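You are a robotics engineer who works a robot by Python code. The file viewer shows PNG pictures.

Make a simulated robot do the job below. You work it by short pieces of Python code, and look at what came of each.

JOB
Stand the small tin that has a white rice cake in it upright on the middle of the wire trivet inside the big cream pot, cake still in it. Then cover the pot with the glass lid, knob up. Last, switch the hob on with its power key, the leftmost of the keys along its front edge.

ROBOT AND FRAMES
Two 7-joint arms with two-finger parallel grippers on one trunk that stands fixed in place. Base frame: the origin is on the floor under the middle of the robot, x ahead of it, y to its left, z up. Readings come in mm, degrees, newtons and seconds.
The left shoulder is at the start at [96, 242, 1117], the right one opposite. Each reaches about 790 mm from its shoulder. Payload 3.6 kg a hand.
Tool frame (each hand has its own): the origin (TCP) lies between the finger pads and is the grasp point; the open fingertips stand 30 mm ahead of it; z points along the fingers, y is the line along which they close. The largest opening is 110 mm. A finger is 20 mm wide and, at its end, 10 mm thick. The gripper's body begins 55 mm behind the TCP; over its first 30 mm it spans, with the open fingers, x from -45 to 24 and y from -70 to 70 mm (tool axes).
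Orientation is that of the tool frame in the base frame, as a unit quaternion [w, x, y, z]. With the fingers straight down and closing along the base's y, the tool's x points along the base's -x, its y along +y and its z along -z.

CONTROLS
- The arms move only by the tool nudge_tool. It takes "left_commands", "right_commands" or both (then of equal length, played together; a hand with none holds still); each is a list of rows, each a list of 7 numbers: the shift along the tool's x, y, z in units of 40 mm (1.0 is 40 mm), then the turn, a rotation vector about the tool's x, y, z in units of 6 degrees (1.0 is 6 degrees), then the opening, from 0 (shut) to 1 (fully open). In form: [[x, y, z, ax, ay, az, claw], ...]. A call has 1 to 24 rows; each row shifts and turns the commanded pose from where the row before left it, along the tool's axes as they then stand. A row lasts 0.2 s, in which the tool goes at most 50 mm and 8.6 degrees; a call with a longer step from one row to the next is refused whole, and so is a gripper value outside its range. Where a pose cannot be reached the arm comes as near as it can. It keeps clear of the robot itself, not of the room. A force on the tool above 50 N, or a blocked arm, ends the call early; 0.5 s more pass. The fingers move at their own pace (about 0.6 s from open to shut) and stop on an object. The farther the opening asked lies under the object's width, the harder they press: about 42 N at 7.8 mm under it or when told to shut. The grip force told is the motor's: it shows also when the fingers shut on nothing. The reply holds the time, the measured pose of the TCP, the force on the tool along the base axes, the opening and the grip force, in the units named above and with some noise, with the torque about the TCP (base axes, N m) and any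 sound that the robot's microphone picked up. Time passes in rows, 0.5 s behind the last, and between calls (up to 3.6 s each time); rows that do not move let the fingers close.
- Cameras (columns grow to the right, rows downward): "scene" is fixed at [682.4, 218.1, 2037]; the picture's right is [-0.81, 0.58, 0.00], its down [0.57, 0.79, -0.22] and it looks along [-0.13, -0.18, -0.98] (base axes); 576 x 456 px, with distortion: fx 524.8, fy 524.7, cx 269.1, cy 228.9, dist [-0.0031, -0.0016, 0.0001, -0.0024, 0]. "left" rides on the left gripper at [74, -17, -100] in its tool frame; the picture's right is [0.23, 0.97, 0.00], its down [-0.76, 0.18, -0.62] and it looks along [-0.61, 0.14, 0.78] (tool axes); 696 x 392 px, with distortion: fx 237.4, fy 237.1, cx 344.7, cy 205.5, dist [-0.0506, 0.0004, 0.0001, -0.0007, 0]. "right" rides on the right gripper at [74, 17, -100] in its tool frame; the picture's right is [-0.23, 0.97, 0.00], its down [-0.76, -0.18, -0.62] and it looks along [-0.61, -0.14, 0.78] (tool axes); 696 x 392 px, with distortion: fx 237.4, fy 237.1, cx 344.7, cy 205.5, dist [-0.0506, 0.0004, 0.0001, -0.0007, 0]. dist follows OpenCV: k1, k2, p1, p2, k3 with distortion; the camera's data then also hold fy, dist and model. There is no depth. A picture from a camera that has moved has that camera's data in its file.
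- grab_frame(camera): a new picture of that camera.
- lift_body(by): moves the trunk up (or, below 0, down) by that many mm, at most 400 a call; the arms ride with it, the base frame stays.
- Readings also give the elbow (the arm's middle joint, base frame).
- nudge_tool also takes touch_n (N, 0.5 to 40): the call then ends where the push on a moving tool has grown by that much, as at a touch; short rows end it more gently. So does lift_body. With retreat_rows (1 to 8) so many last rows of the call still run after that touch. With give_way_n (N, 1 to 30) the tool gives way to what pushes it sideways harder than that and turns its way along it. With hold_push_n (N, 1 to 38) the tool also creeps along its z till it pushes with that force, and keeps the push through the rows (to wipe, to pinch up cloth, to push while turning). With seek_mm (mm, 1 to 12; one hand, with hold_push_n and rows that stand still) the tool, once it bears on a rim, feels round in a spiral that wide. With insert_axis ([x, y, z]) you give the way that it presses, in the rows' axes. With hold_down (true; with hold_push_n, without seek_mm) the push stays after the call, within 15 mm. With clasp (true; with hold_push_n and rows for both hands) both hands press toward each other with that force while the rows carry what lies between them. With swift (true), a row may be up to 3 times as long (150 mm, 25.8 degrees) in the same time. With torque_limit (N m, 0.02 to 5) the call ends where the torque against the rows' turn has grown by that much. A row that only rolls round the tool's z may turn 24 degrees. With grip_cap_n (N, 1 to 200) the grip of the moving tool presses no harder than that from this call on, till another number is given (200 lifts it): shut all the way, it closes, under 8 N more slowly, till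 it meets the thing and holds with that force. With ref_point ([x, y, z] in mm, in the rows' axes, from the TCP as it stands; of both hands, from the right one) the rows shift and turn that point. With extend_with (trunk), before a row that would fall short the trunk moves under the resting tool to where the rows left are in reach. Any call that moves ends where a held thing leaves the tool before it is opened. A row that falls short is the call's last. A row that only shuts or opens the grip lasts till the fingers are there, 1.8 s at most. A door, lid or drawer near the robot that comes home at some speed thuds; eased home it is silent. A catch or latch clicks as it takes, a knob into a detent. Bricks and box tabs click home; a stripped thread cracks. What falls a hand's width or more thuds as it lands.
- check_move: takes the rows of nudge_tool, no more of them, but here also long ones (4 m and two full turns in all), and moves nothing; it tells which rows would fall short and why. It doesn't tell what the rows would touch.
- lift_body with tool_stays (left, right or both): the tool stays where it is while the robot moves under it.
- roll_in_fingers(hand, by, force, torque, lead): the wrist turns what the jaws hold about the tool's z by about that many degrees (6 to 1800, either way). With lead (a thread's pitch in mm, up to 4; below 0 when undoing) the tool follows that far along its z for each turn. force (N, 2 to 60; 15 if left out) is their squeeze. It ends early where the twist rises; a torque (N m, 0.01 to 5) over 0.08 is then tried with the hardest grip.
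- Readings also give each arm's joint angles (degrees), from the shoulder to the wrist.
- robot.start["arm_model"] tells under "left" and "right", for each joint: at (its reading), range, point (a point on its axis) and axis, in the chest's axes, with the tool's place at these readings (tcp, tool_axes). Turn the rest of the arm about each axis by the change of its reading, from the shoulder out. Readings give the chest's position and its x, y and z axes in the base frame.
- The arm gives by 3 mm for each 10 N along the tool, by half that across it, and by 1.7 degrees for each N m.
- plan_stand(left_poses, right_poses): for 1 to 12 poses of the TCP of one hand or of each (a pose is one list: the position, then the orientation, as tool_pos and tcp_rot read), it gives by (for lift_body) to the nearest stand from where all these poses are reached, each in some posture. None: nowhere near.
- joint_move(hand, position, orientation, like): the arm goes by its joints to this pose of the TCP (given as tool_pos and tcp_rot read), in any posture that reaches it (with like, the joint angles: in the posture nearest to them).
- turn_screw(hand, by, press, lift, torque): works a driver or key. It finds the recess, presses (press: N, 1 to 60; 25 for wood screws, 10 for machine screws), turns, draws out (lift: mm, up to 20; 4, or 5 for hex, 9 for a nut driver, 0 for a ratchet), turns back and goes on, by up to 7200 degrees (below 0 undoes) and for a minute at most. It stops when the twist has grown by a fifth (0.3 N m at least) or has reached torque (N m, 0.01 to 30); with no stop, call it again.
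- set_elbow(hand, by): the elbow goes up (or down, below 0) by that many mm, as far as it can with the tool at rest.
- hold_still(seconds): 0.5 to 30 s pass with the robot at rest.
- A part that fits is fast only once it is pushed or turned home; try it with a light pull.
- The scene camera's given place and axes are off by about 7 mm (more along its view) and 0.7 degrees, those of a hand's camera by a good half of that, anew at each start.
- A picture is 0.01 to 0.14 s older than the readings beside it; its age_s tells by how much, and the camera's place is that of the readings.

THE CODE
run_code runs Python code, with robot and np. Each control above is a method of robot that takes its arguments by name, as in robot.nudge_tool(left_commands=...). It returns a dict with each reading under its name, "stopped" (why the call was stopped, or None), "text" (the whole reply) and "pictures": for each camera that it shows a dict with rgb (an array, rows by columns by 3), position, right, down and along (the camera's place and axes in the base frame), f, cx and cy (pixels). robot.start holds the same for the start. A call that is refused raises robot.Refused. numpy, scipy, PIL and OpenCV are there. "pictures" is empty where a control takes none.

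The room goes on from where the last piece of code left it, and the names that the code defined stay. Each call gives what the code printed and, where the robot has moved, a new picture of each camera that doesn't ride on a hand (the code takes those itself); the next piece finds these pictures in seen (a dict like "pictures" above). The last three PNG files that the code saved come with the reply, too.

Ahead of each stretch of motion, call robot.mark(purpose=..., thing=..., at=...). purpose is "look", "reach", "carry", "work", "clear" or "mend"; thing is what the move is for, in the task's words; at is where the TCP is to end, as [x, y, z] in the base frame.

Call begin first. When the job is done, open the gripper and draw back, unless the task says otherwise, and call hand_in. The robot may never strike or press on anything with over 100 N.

Request:
begin()

```text
The code runs in /workdir/runs/start0.
time_s: 0.0
left_tool_pos: [374.6, 171.1, 1274.6]
left_tcp_rot: [0.0, -0.001, 1.0, -0.001]
left_ft_force: [-0.4, 0.6, -0.5]
left_moment: [0.01, 0.0, -0.01]
left_grip_width: 109.9
left_grasp_force: 0.0
left_joint angles: [158.4, 35.8, -96.6, 94.3, -98.7, 145.1, -172.0]
left_elbow: [251.5, 399.0, 1341.1]
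right_tool_pos: [393.9, -115.7, 1215.4]
right_tcp_rot: [-0.001, 0.001, 1.0, 0.0]
right_ft_force: [0.2, 0.1, -0.8]
right_moment: [0.0, -0.01, -0.02]
right_grip_width: 109.8
right_grasp_force: 0.2
right_joint angles: [145.6, 30.2, -88.9, 98.9, -97.4, 133.1, -154.1]
right_elbow: [302.8, -373.5, 1309.4]
trunk travel left (down, up): [-234.0, 529.0]
chest position: [78.2, -0.3, 1120.7]
chest axes: [[0.977, -0.0002, -0.2134], [0.0002, 1.0, 0.0], [0.2134, 0.0, 0.977]]
at 0 s; pictures: scene
```

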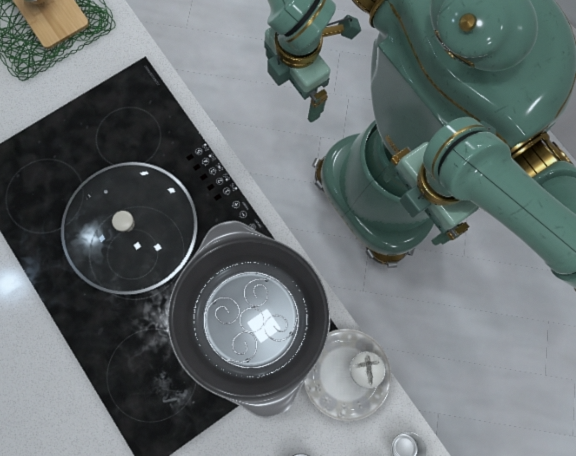

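```python
from PIL import Image
import cv2
print(robot.start.keys())
pics={}
for c in ['scene','left','right']:
    r=robot.grab_frame(camera=c)
    p=r['pictures'][c]; pics[c]=p
    print(c,{k:v for k,v in p.items() if k!='rgb'})
    im=Image.fromarray(p['rgb']); im=im.resize((im.width*2,im.height*2),Image.LANCZOS); im.save(f'{c}0.png')
print(robot.start['arm_model'])
print(r['text'])
```

```text
dict_keys(['stopped', 'text', 'time_s', 'left_tool_pos', 'left_tcp_rot', 'left_ft_force', 'left_moment', 'left_grip_width', 'left_grasp_force', 'left_joint angles', 'left_elbow', 'right_tool_pos', 'right_tcp_rot', 'right_ft_force', 'right_moment', 'right_grip_width', 'right_grasp_force', 'right_joint angles', 'right_elbow', 'trunk travel left (down, up)', 'chest position', 'chest axes', 'pictures', 'arm_model'])
scene {'position': array([ 682.4,  218.1, 2037. ]), 'right': array([-0.8135,  0.5816,  0.    ]), 'down': array([ 0.5679,  0.7942, -0.2162]), 'along': array([-0.1257, -0.1759, -0.9763]), 'f': 524.8, 'cx': 269.1, 'cy': 228.9, 'fy': 524.7, 'dist': array([-0.0031, -0.0016,  0.0001, -0.0024,  0.    ]), 'model': 'radial', 'age_s': 0.038}
left {'position': array([ 302.4,  153.1, 1376.6]), 'right': array([-0.2303,  0.9731, -0.0011]), 'down': array([0.7623, 0.181 , 0.6214]), 'along': array([ 0.6049,  0.1422, -0.7835]), 'f': 237.4, 'cx': 344.7, 'cy': 205.5, 'fy': 237.1, 'dist': array([-0.0506,  0.0004,  0.0001, -0.0007,  0.    ]), 'model': 'radial', 'age_s': 0.049}
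right {'position': array([ 320.6,  -98.7, 1317.3]), 'right': array([ 2.274e-01,  9.739e-01, -7.000e-04]), 'down': array([ 0.7626, -0.1776,  0.622 ]), 'along': array([ 0.6056, -0.142 , -0.783 ]), 'f': 237.4, 'cx': 344.7, 'cy': 205.5, 'fy': 237.1, 'dist': array([-0.0506,  0.0004,  0.0001, -0.0007,  0.    ]), 'model': 'radial', 'age_s': 0.042}
{'left': {'at': [158.44, 35.75, -96.65, 94.33, -98.71, 145.08, -172.04], 'range': [[-66.0, 170.0], [-23.0, 147.0], [-147.0, 147.0], [2.0, 144.0], [-164.0, 164.0], [-164.0, 164.0], [-172.0, 172.0]], 'point': [[19.3, 173.7, 0.2], [19.3, 241.7, 0.2], [47.2, 296.4, 70.8], [121.6, 400.5, 250.2], [158.4, 337.5, 313.7], [216.6, 171.5, 399.7], [228.3, 171.4, 345.9]], 'axis': [[0.0, -1.0, 0.0], [-0.9302, 0.0, 0.367], [-0.2978, -0.5843, -0.7549], [0.8991, 0.0939, -0.4275], [-0.2973, 0.8479, -0.4389], [0.0084, 0.8584, 0.513], [-0.2133, 0.0009, 0.977]], 'slides': [False, False, False, False, False, False, False], 'tcp': [257.1, 171.3, 214.0], 'tool_axes': [[-0.977, -0.0026, -0.2133], [-0.0024, 1.0, -0.0014], [0.2133, -0.0009, -0.977]]}, 'right': {'at': [145.63, 30.19, -88.91, 98.94, -97.36, 133.11, -154.14], 'range': [[-66.0, 170.0], [-23.0, 147.0], [-147.0, 147.0], [2.0, 144.0], [-164.0, 164.0], [-164.0, 164.0], [-172.0, 172.0]], 'point': [[19.3, -173.7, 0.2], [19.3, -241.7, 0.2], [65.0, -288.8, 67.0], [179.3, -373.4, 235.3], [211.9, -298.1, 286.3], [248.9, -115.6, 347.0], [260.7, -115.6, 293.3]], 'axis': [[0.0, -1.0, 0.0], [0.8258, 0.0, -0.564], [0.4875, -0.5029, 0.7138], [-0.831, -0.0164, 0.5561], [0.1889, 0.9318, 0.3098], [-0.2627, 0.7792, -0.569], [0.213, 0.0002, -0.9771]], 'slides': [False, False, False, False, False, False, False], 'tcp': [289.4, -115.6, 161.4], 'tool_axes': [[-0.9771, -0.0002, -0.213], [-0.0003, 1.0, 0.0001], [0.213, 0.0002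, -0.9771]]}}
taken
at 0 s; pictures: scene0.png, left0.png, right0.png
```

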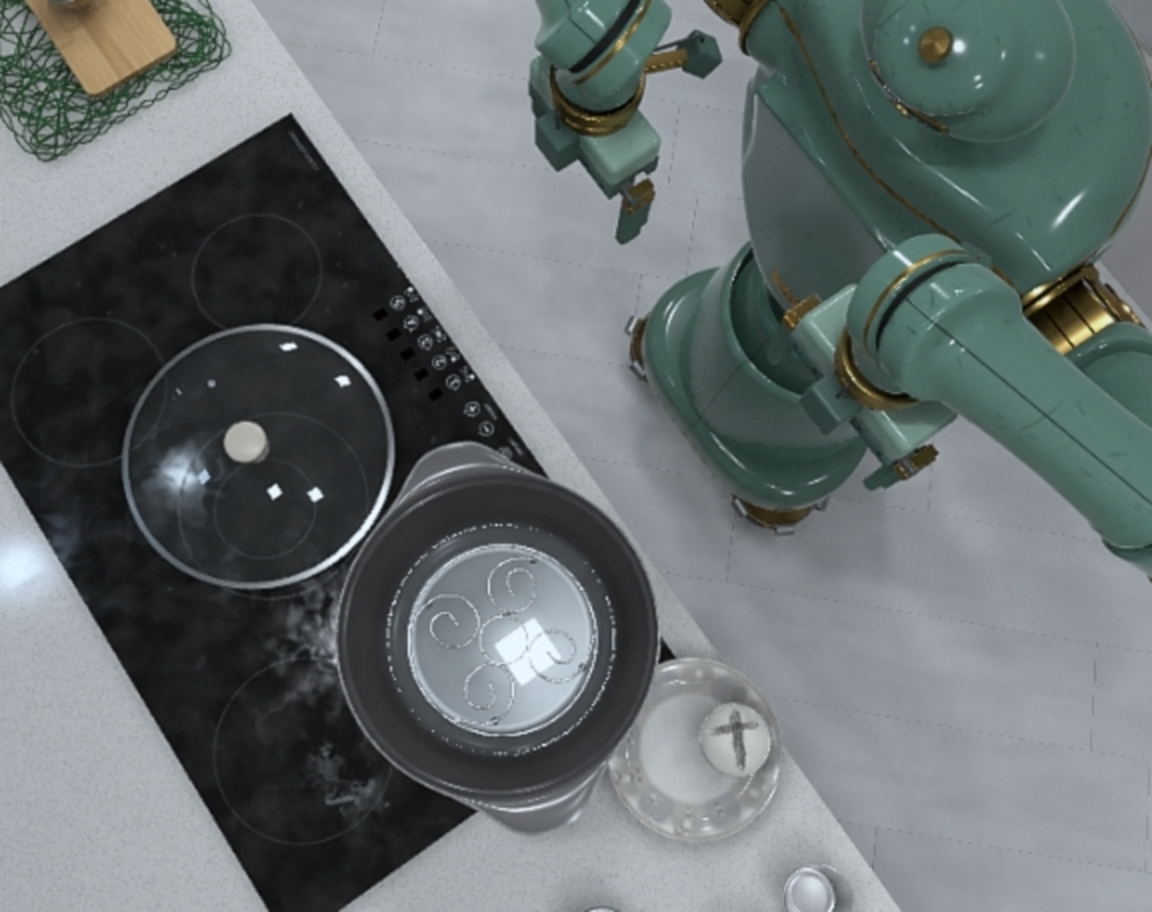

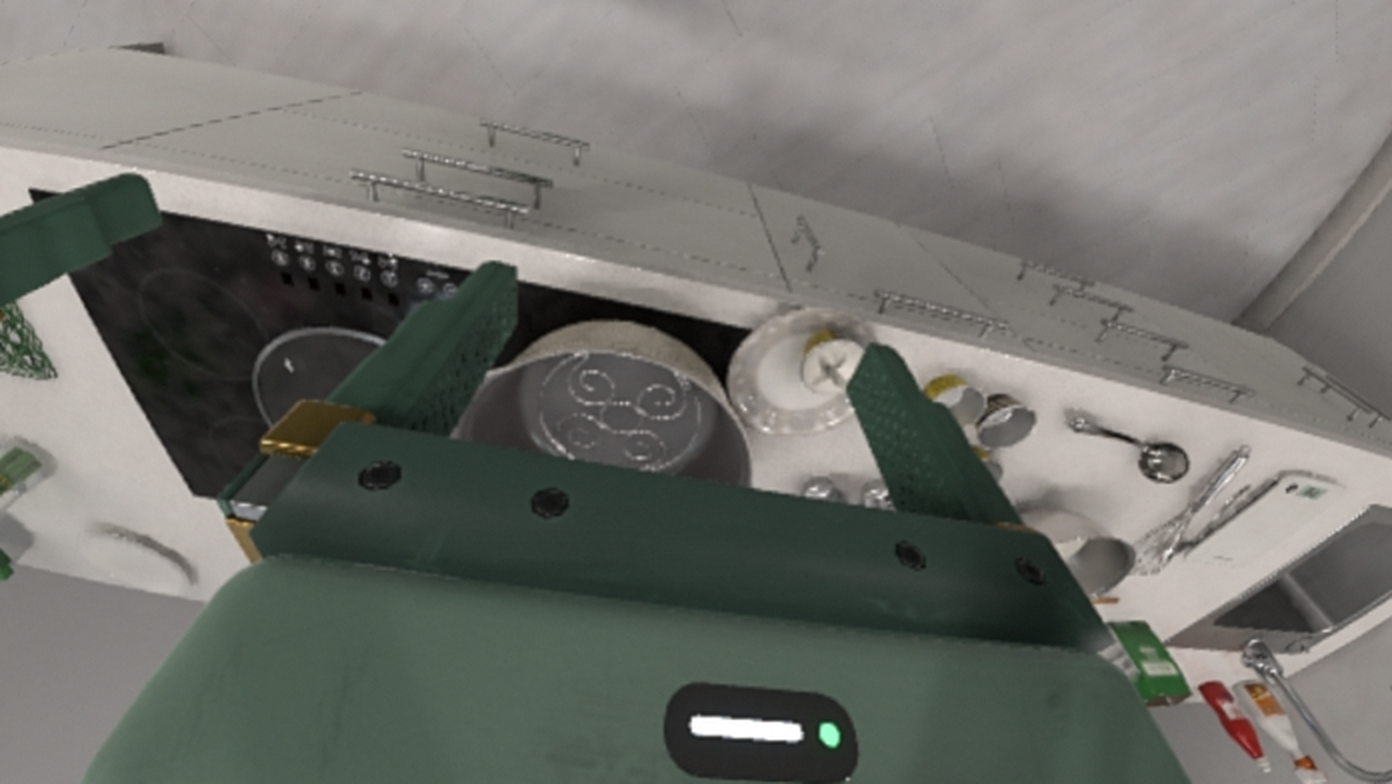

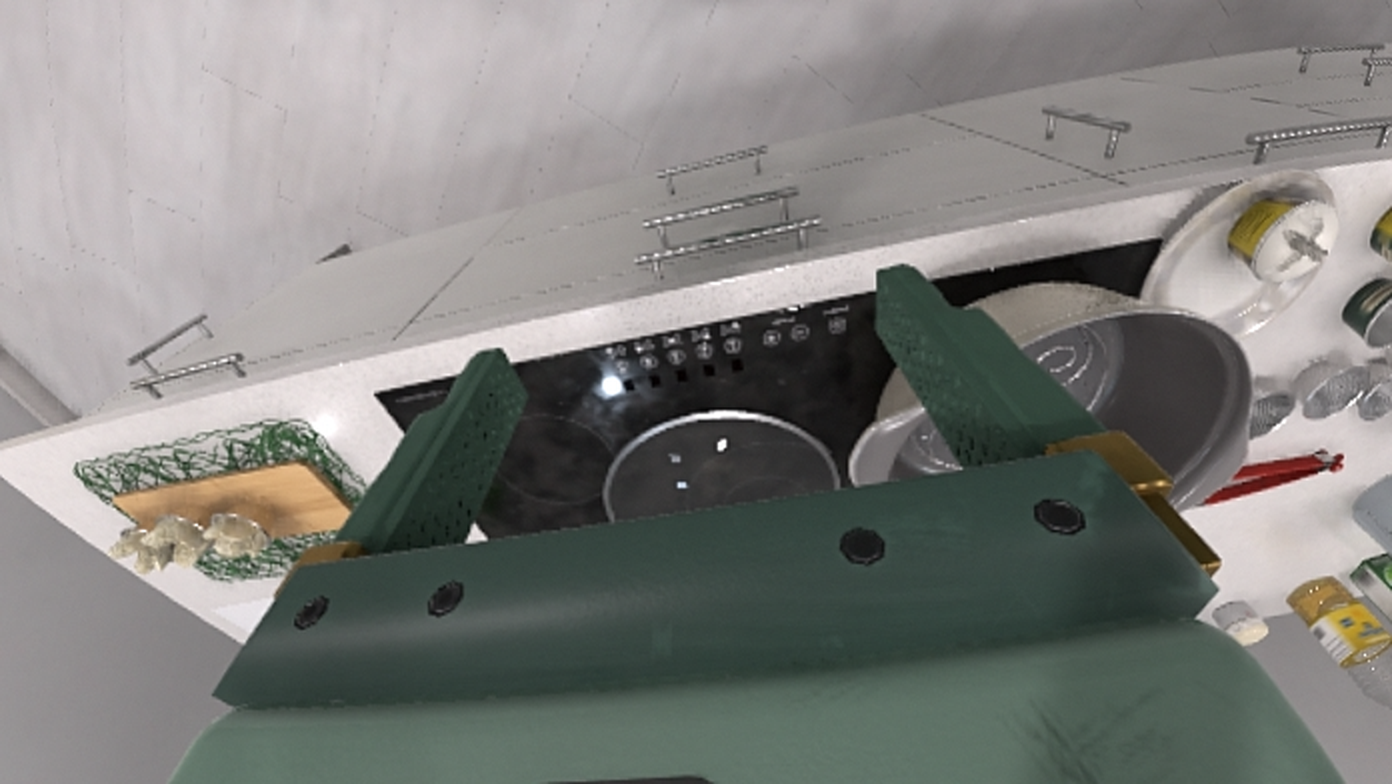

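```python
from scipy.spatial.transform import Rotation as R
from scipy.optimize import least_squares
from PIL import ImageDraw
def grab(c,n=6):
    acc=None
    for i in range(n):
        r=robot.grab_frame(camera=c); p=r['pictures'][c]
        a=p['rgb'].astype(float); acc=a if acc is None else acc+a
    p=dict(p); p['rgb']=np.clip(acc/n+0.5,0,255).astype(np.uint8); return p
def K(p): return np.array([[p['f'],0,p['cx']],[0,p.get('fy',p['f']),p['cy']],[0,0,1.]])
def Rc(p):
    M=np.array([p['right'],p['down'],p['along']],float); U,S,V=np.linalg.svd(M); return U@V
def ray(p,uv):
    x=cv2.undistortPointsIter(np.array([[uv]],float),K(p),np.array(p['dist'],float),None,None,(3,100,1e-9))[0,0] if hasattr(cv2,'undistortPointsIter') else cv2.undistortPoints(np.array([[uv]],float),K(p),np.array(p['dist'],float))[0,0]
    d=Rc(p).T@np.array([x[0],x[1],1]); return np.array(p['position'],float),d/np.linalg.norm(d)
def proj(p,P):
    P=np.atleast_2d(np.array(P,float)); Q=(P-np.array(p['position']))@Rc(p).T
    uv,_=cv2.projectPoints(Q,np.zeros(3),np.zeros(3),K(p),np.array(p['dist'],float)); return uv[:,0]
def atz(p,uv,z):
    o,d=ray(p,uv); return o+d*(z-o[2])/d[2]
def tri(*obs):
    A=np.zeros((3,3));b=np.zeros(3);rs=[]
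    for p,uv in obs:
        o,d=ray(p,uv);M=np.eye(3)-np.outer(d,d);A+=M;b+=M@o;rs.append((o,M))
    P=np.linalg.solve(A,b); return P.round(1),[round(float(np.linalg.norm(M@(P-o))),1) for o,M in rs]
def crop(p,box,s,name,grid=10,gamma=1,over=None):
    x0,y0,x1,y1=box
    a=p['rgb']
    if gamma!=1: a=(255*(a/255.)**gamma).astype(np.uint8)
    im=Image.fromarray(a).crop(box).resize(((x1-x0)*s,(y1-y0)*s),Image.BICUBIC)
    d=ImageDraw.Draw(im)
    if grid:
        for x in range((x0//grid+1)*grid,x1,grid):
            X=(x-x0+.5)*s; d.line([X,0,X,8],fill='yellow'); d.text((X+2,8),str(x),fill='yellow')
        for y in range((y0//grid+1)*grid,y1,grid):
            Y=(y-y0+.5)*s; d.line([0,Y,8,Y],fill='yellow'); d.text((10,Y-4),str(y),fill='yellow')
        for x in range((x0//grid+1)*grid,x1,grid):
            for y in range((y0//grid+1)*grid,y1,grid):
                X=(x-x0+.5)*s;Y=(y-y0+.5)*s; d.rectangle([X-.5,Y-.5,X+.5,Y+.5],fill='yellow')
    if over is not None:
        for pts,col in over:
            for u,v in pts:
                X=(u-x0+.5)*s;Y=(v-y0+.5)*s; d.ellipse([X-1.2,Y-1.2,X+1.2,Y+1.2],fill=col)
    im.save(name)
np.set_printoptions(suppress=True,precision=2,linewidth=160)
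S0=grab('scene',10);L0=grab('left');R0=grab('right')
crop(S0,(290,310,440,456),7,'a.png')
crop(L0,(350,140,530,270),7,'b.png')
crop(R0,(560,70,696,230),7,'c.png')
```

```text
at 0 s; pictures: a.png, b.png, c.png
```

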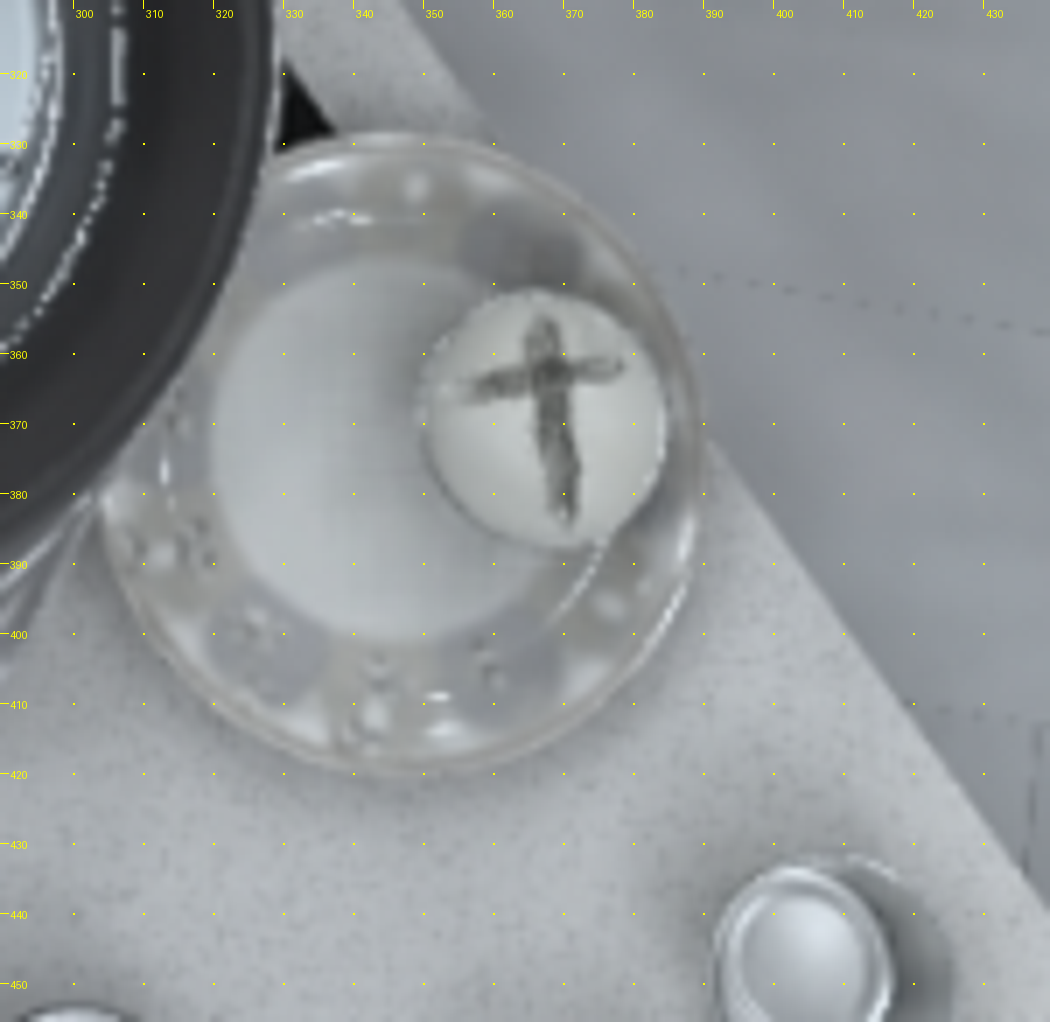

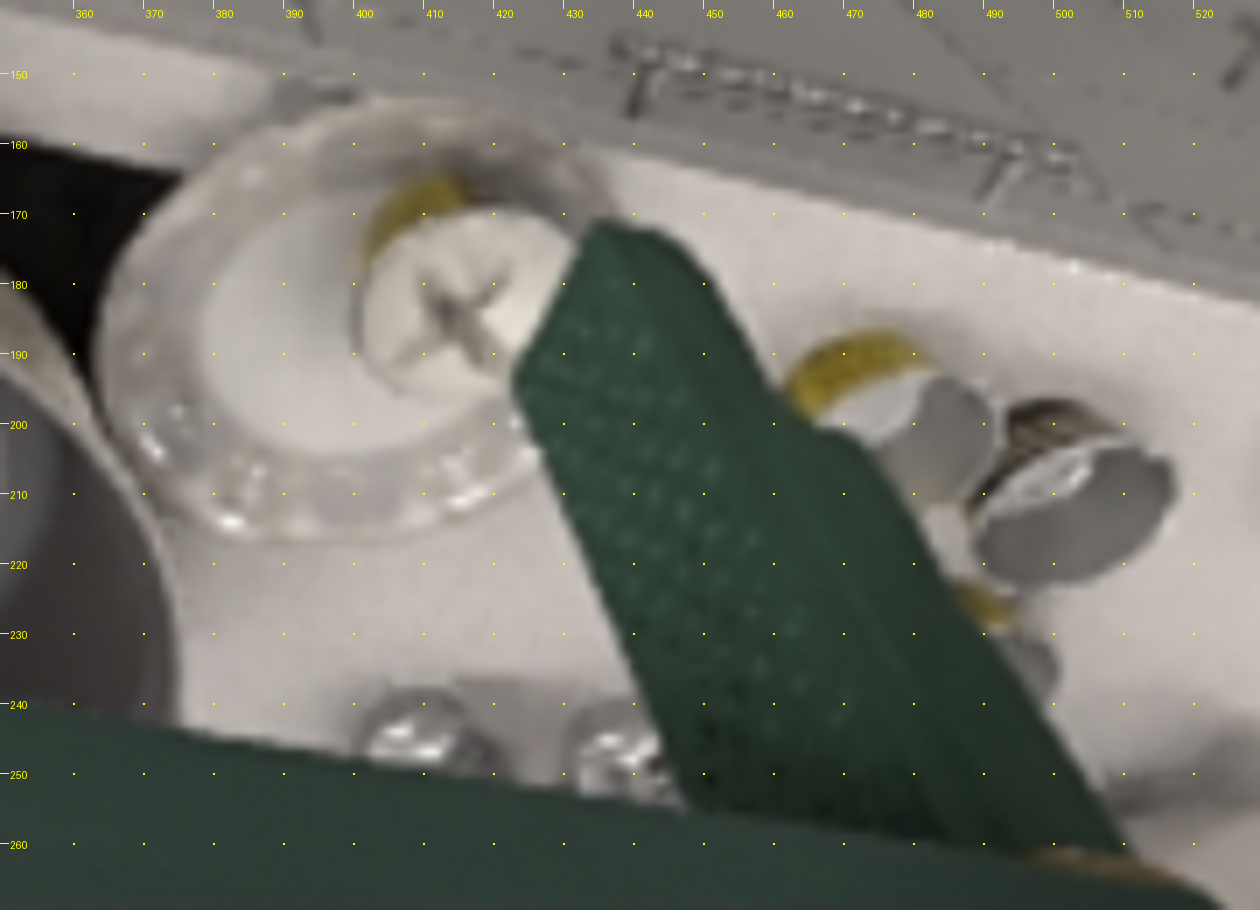

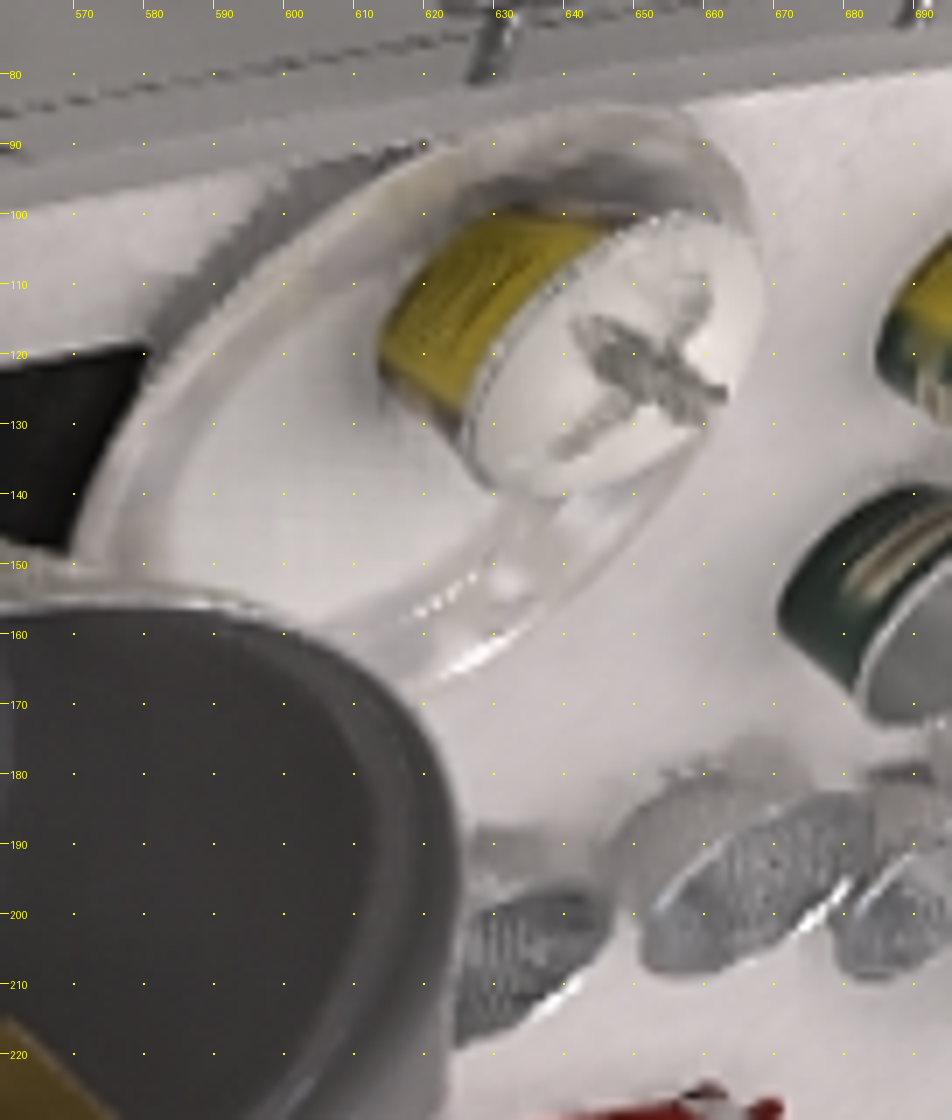

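```python
print(tri((S0,(368,363)),(L0,(413.5,184.5)),(R0,(651,122))))
print(tri((S0,(368,363)),(L0,(413.5,184.5))),tri((L0,(413.5,184.5)),(R0,(651,122))))
crop(S0,(170,130,290,250),8,'a.png',gamma=.7)
crop(L0,(120,100,270,190),8,'b.png',gamma=.7)
crop(R0,(290,135,450,245),8,'c.png',gamma=.7)
```

```text
(array([539. , 361. , 960.8]), [3.5, 5.0, 4.8])
(array([541.3, 362.2, 949.6]), [0.6, 0.6]) (array([529.4, 349.7, 974.4]), [1.5, 1.5])
at 0 s; pictures: a.png, b.png, c.png
```

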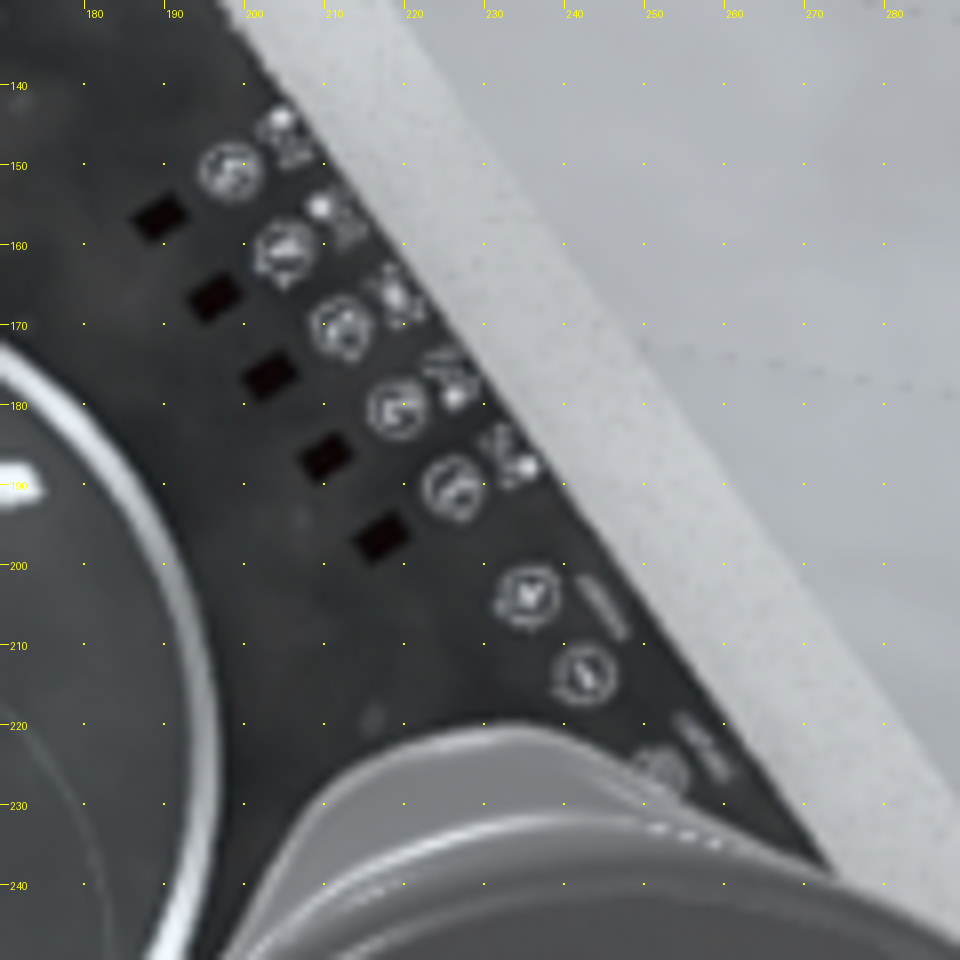

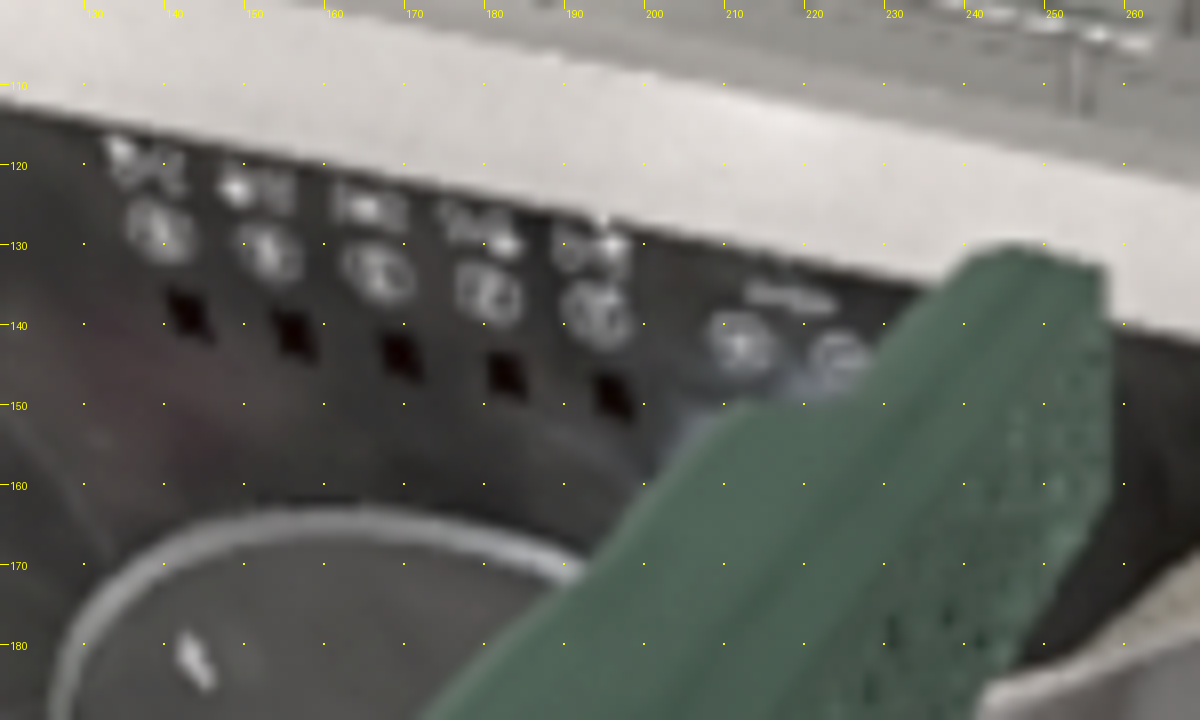

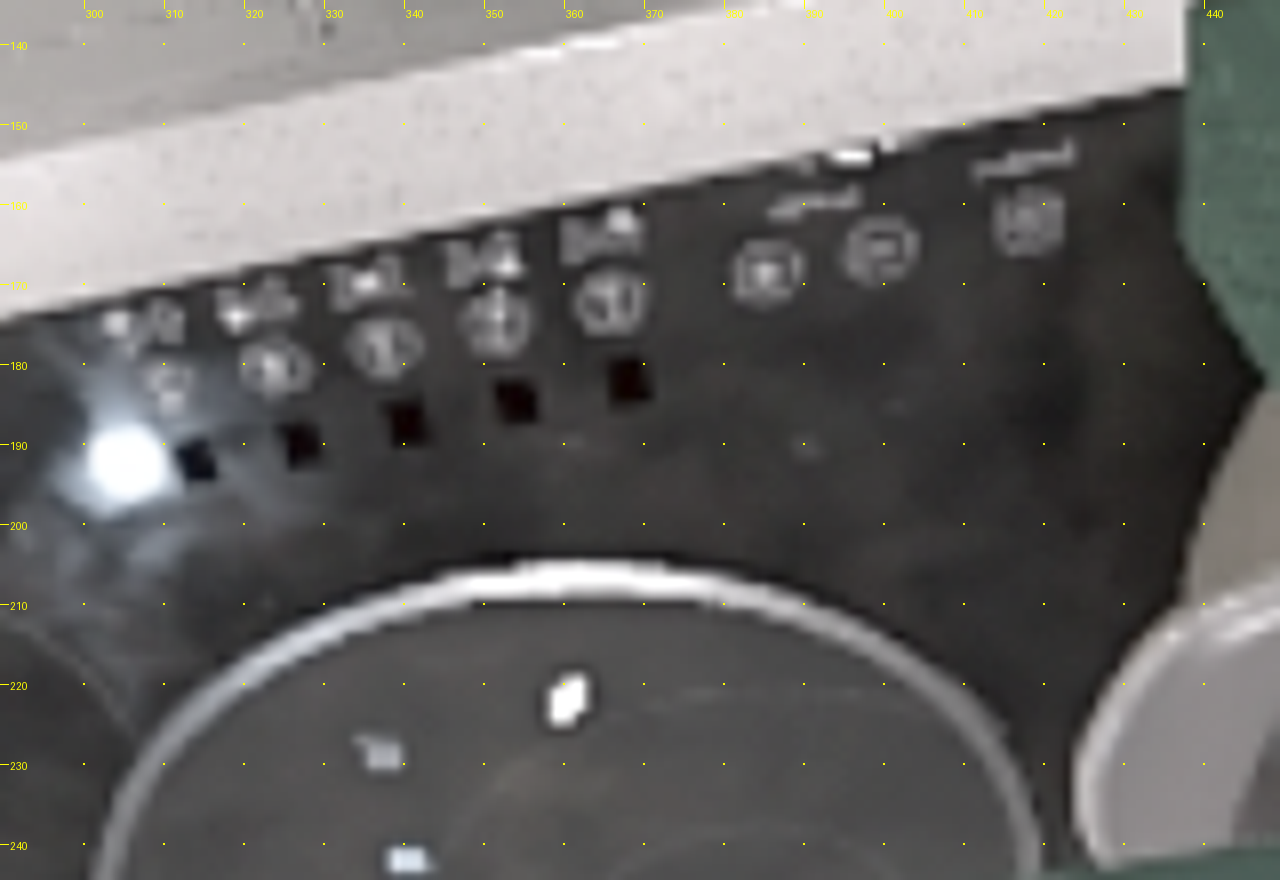

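```python
keysS=[(189.5,156.6),(196.3,166.6),(203.2,176.5),(210.2,186.5),(217.1,196.6),(235.6,203.9),(242.6,213.8)]
keysL=[(143,138.8),(156.2,141.3),(169.6,143.8),(182.9,146.3),(196.3,149),(212,142.4),(224.8,144.6)]
keysR=[(313.7,192.2),(327,189.8),(340.4,187.2),(354,184.6),(368,182),(385.3,168.3),(399.6,165.5)]
for a,b,c in zip(keysS,keysL,keysR): print(tri((S0,a),(L0,b),(R0,c)),tri((L0,b),(R0,c)))
crop(S0,(160,210,340,425),5,'a.png',gamma=.8)
crop(L0,(215,145,385,255),8,'b.png',gamma=.8)
crop(R0,(415,125,635,265),6,'c.png',gamma=.8)
```

```text
(array([ 587.4, -227.2,  906.2]), [1.5, 2.6, 1.8]) (array([ 593.7, -231.7,  897.1]), [0.6, 0.6])
(array([ 587.8, -198.5,  906.1]), [1.2, 2.0, 1.6]) (array([ 592.4, -201.3,  899.5]), [0.8, 0.8])
(array([ 588.1, -170. ,  905.7]), [1.1, 1.8, 1.4]) (array([ 591.7, -171.7,  900.6]), [0.8, 0.8])
(array([ 588.2, -141.4,  905.6]), [1.0, 1.5, 1.2]) (array([ 590.8, -142.3,  901.9]), [0.9, 0.9])
(array([ 588.7, -112.6,  905.6]), [1.1, 1.4, 0.9]) (array([ 590.2, -112.7,  903.4]), [0.9, 0.9])
(array([564.2, -74.6, 907.4]), [0.7, 0.7, 0.7]) (array([563.4, -74.1, 908.4]), [0.6, 0.6])
(array([564. , -47.1, 907.5]), [0.9, 1.5, 1.2]) (array([561.6, -46.4, 910.9]), [0.9, 0.9])
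at 0 s; pictures: a.png, b.png, c.png
```

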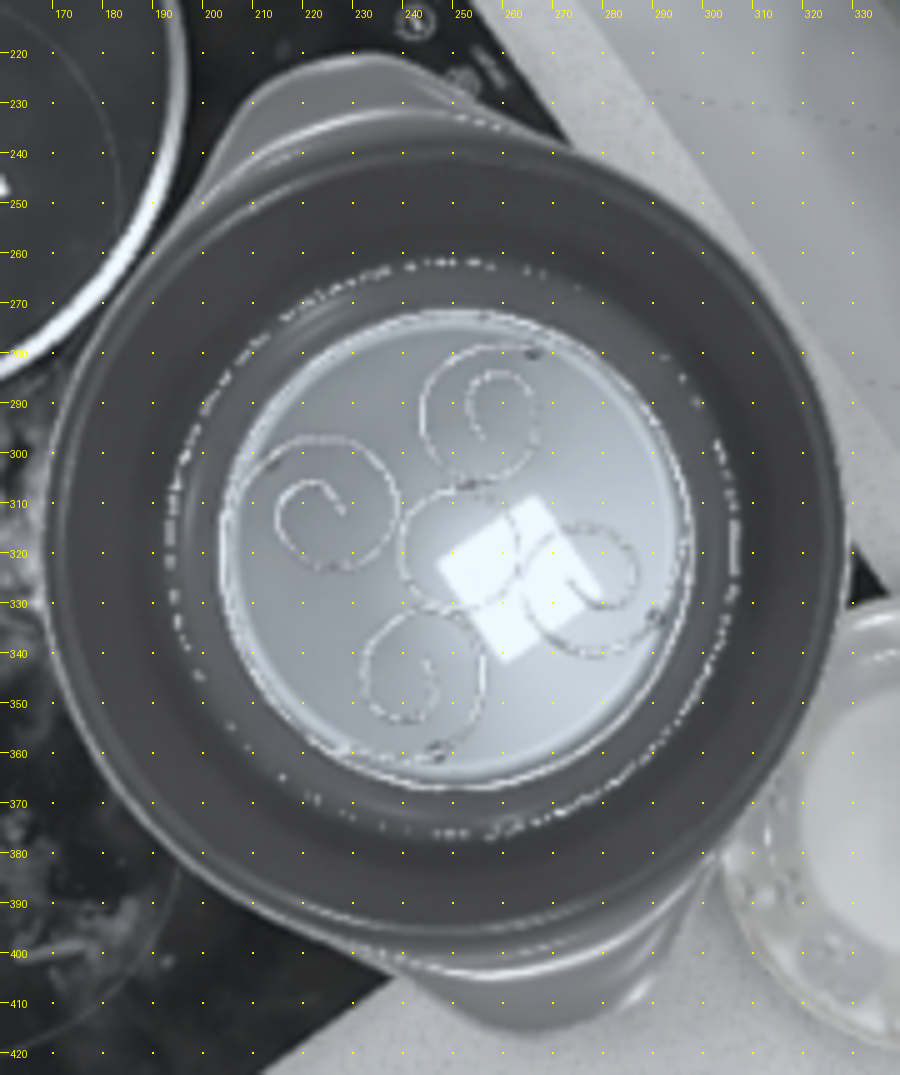

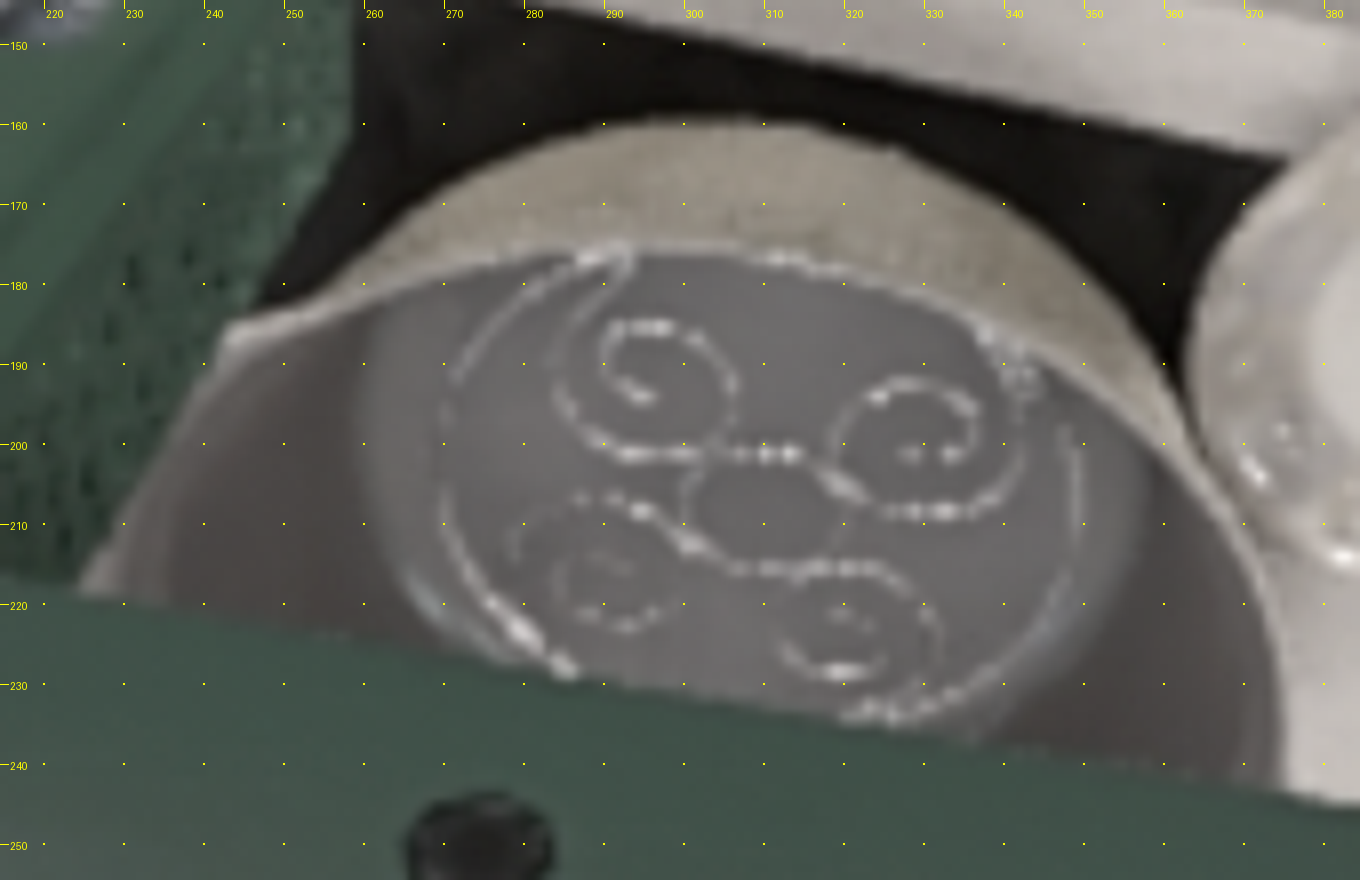

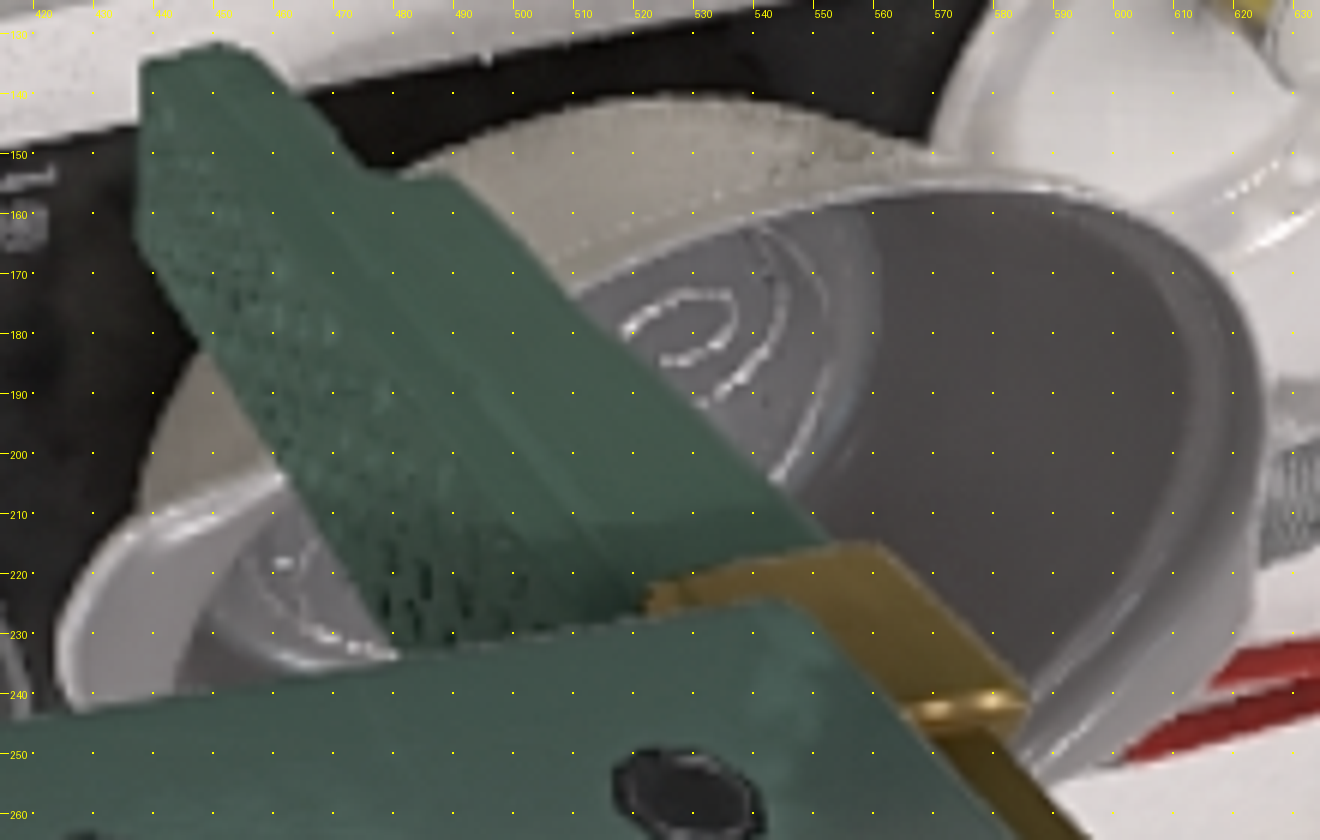

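```python
crop(S0,(50,150,210,305),6,'d.png',gamma=.8)
ims=[]
for p,b in [(S0,(125,40,165,80)),(L0,(0,75,40,115)),(R0,(170,175,210,215))]:
    crop(p,b,10,'t.png'); ims.append(np.array(Image.open('t.png')))
Image.fromarray(np.hstack(ims)).save('e.png')
crop(S0,(195,262,310,378),9,'f.png')
```

```text
at 0 s; pictures: t.png, e.png, f.png
```

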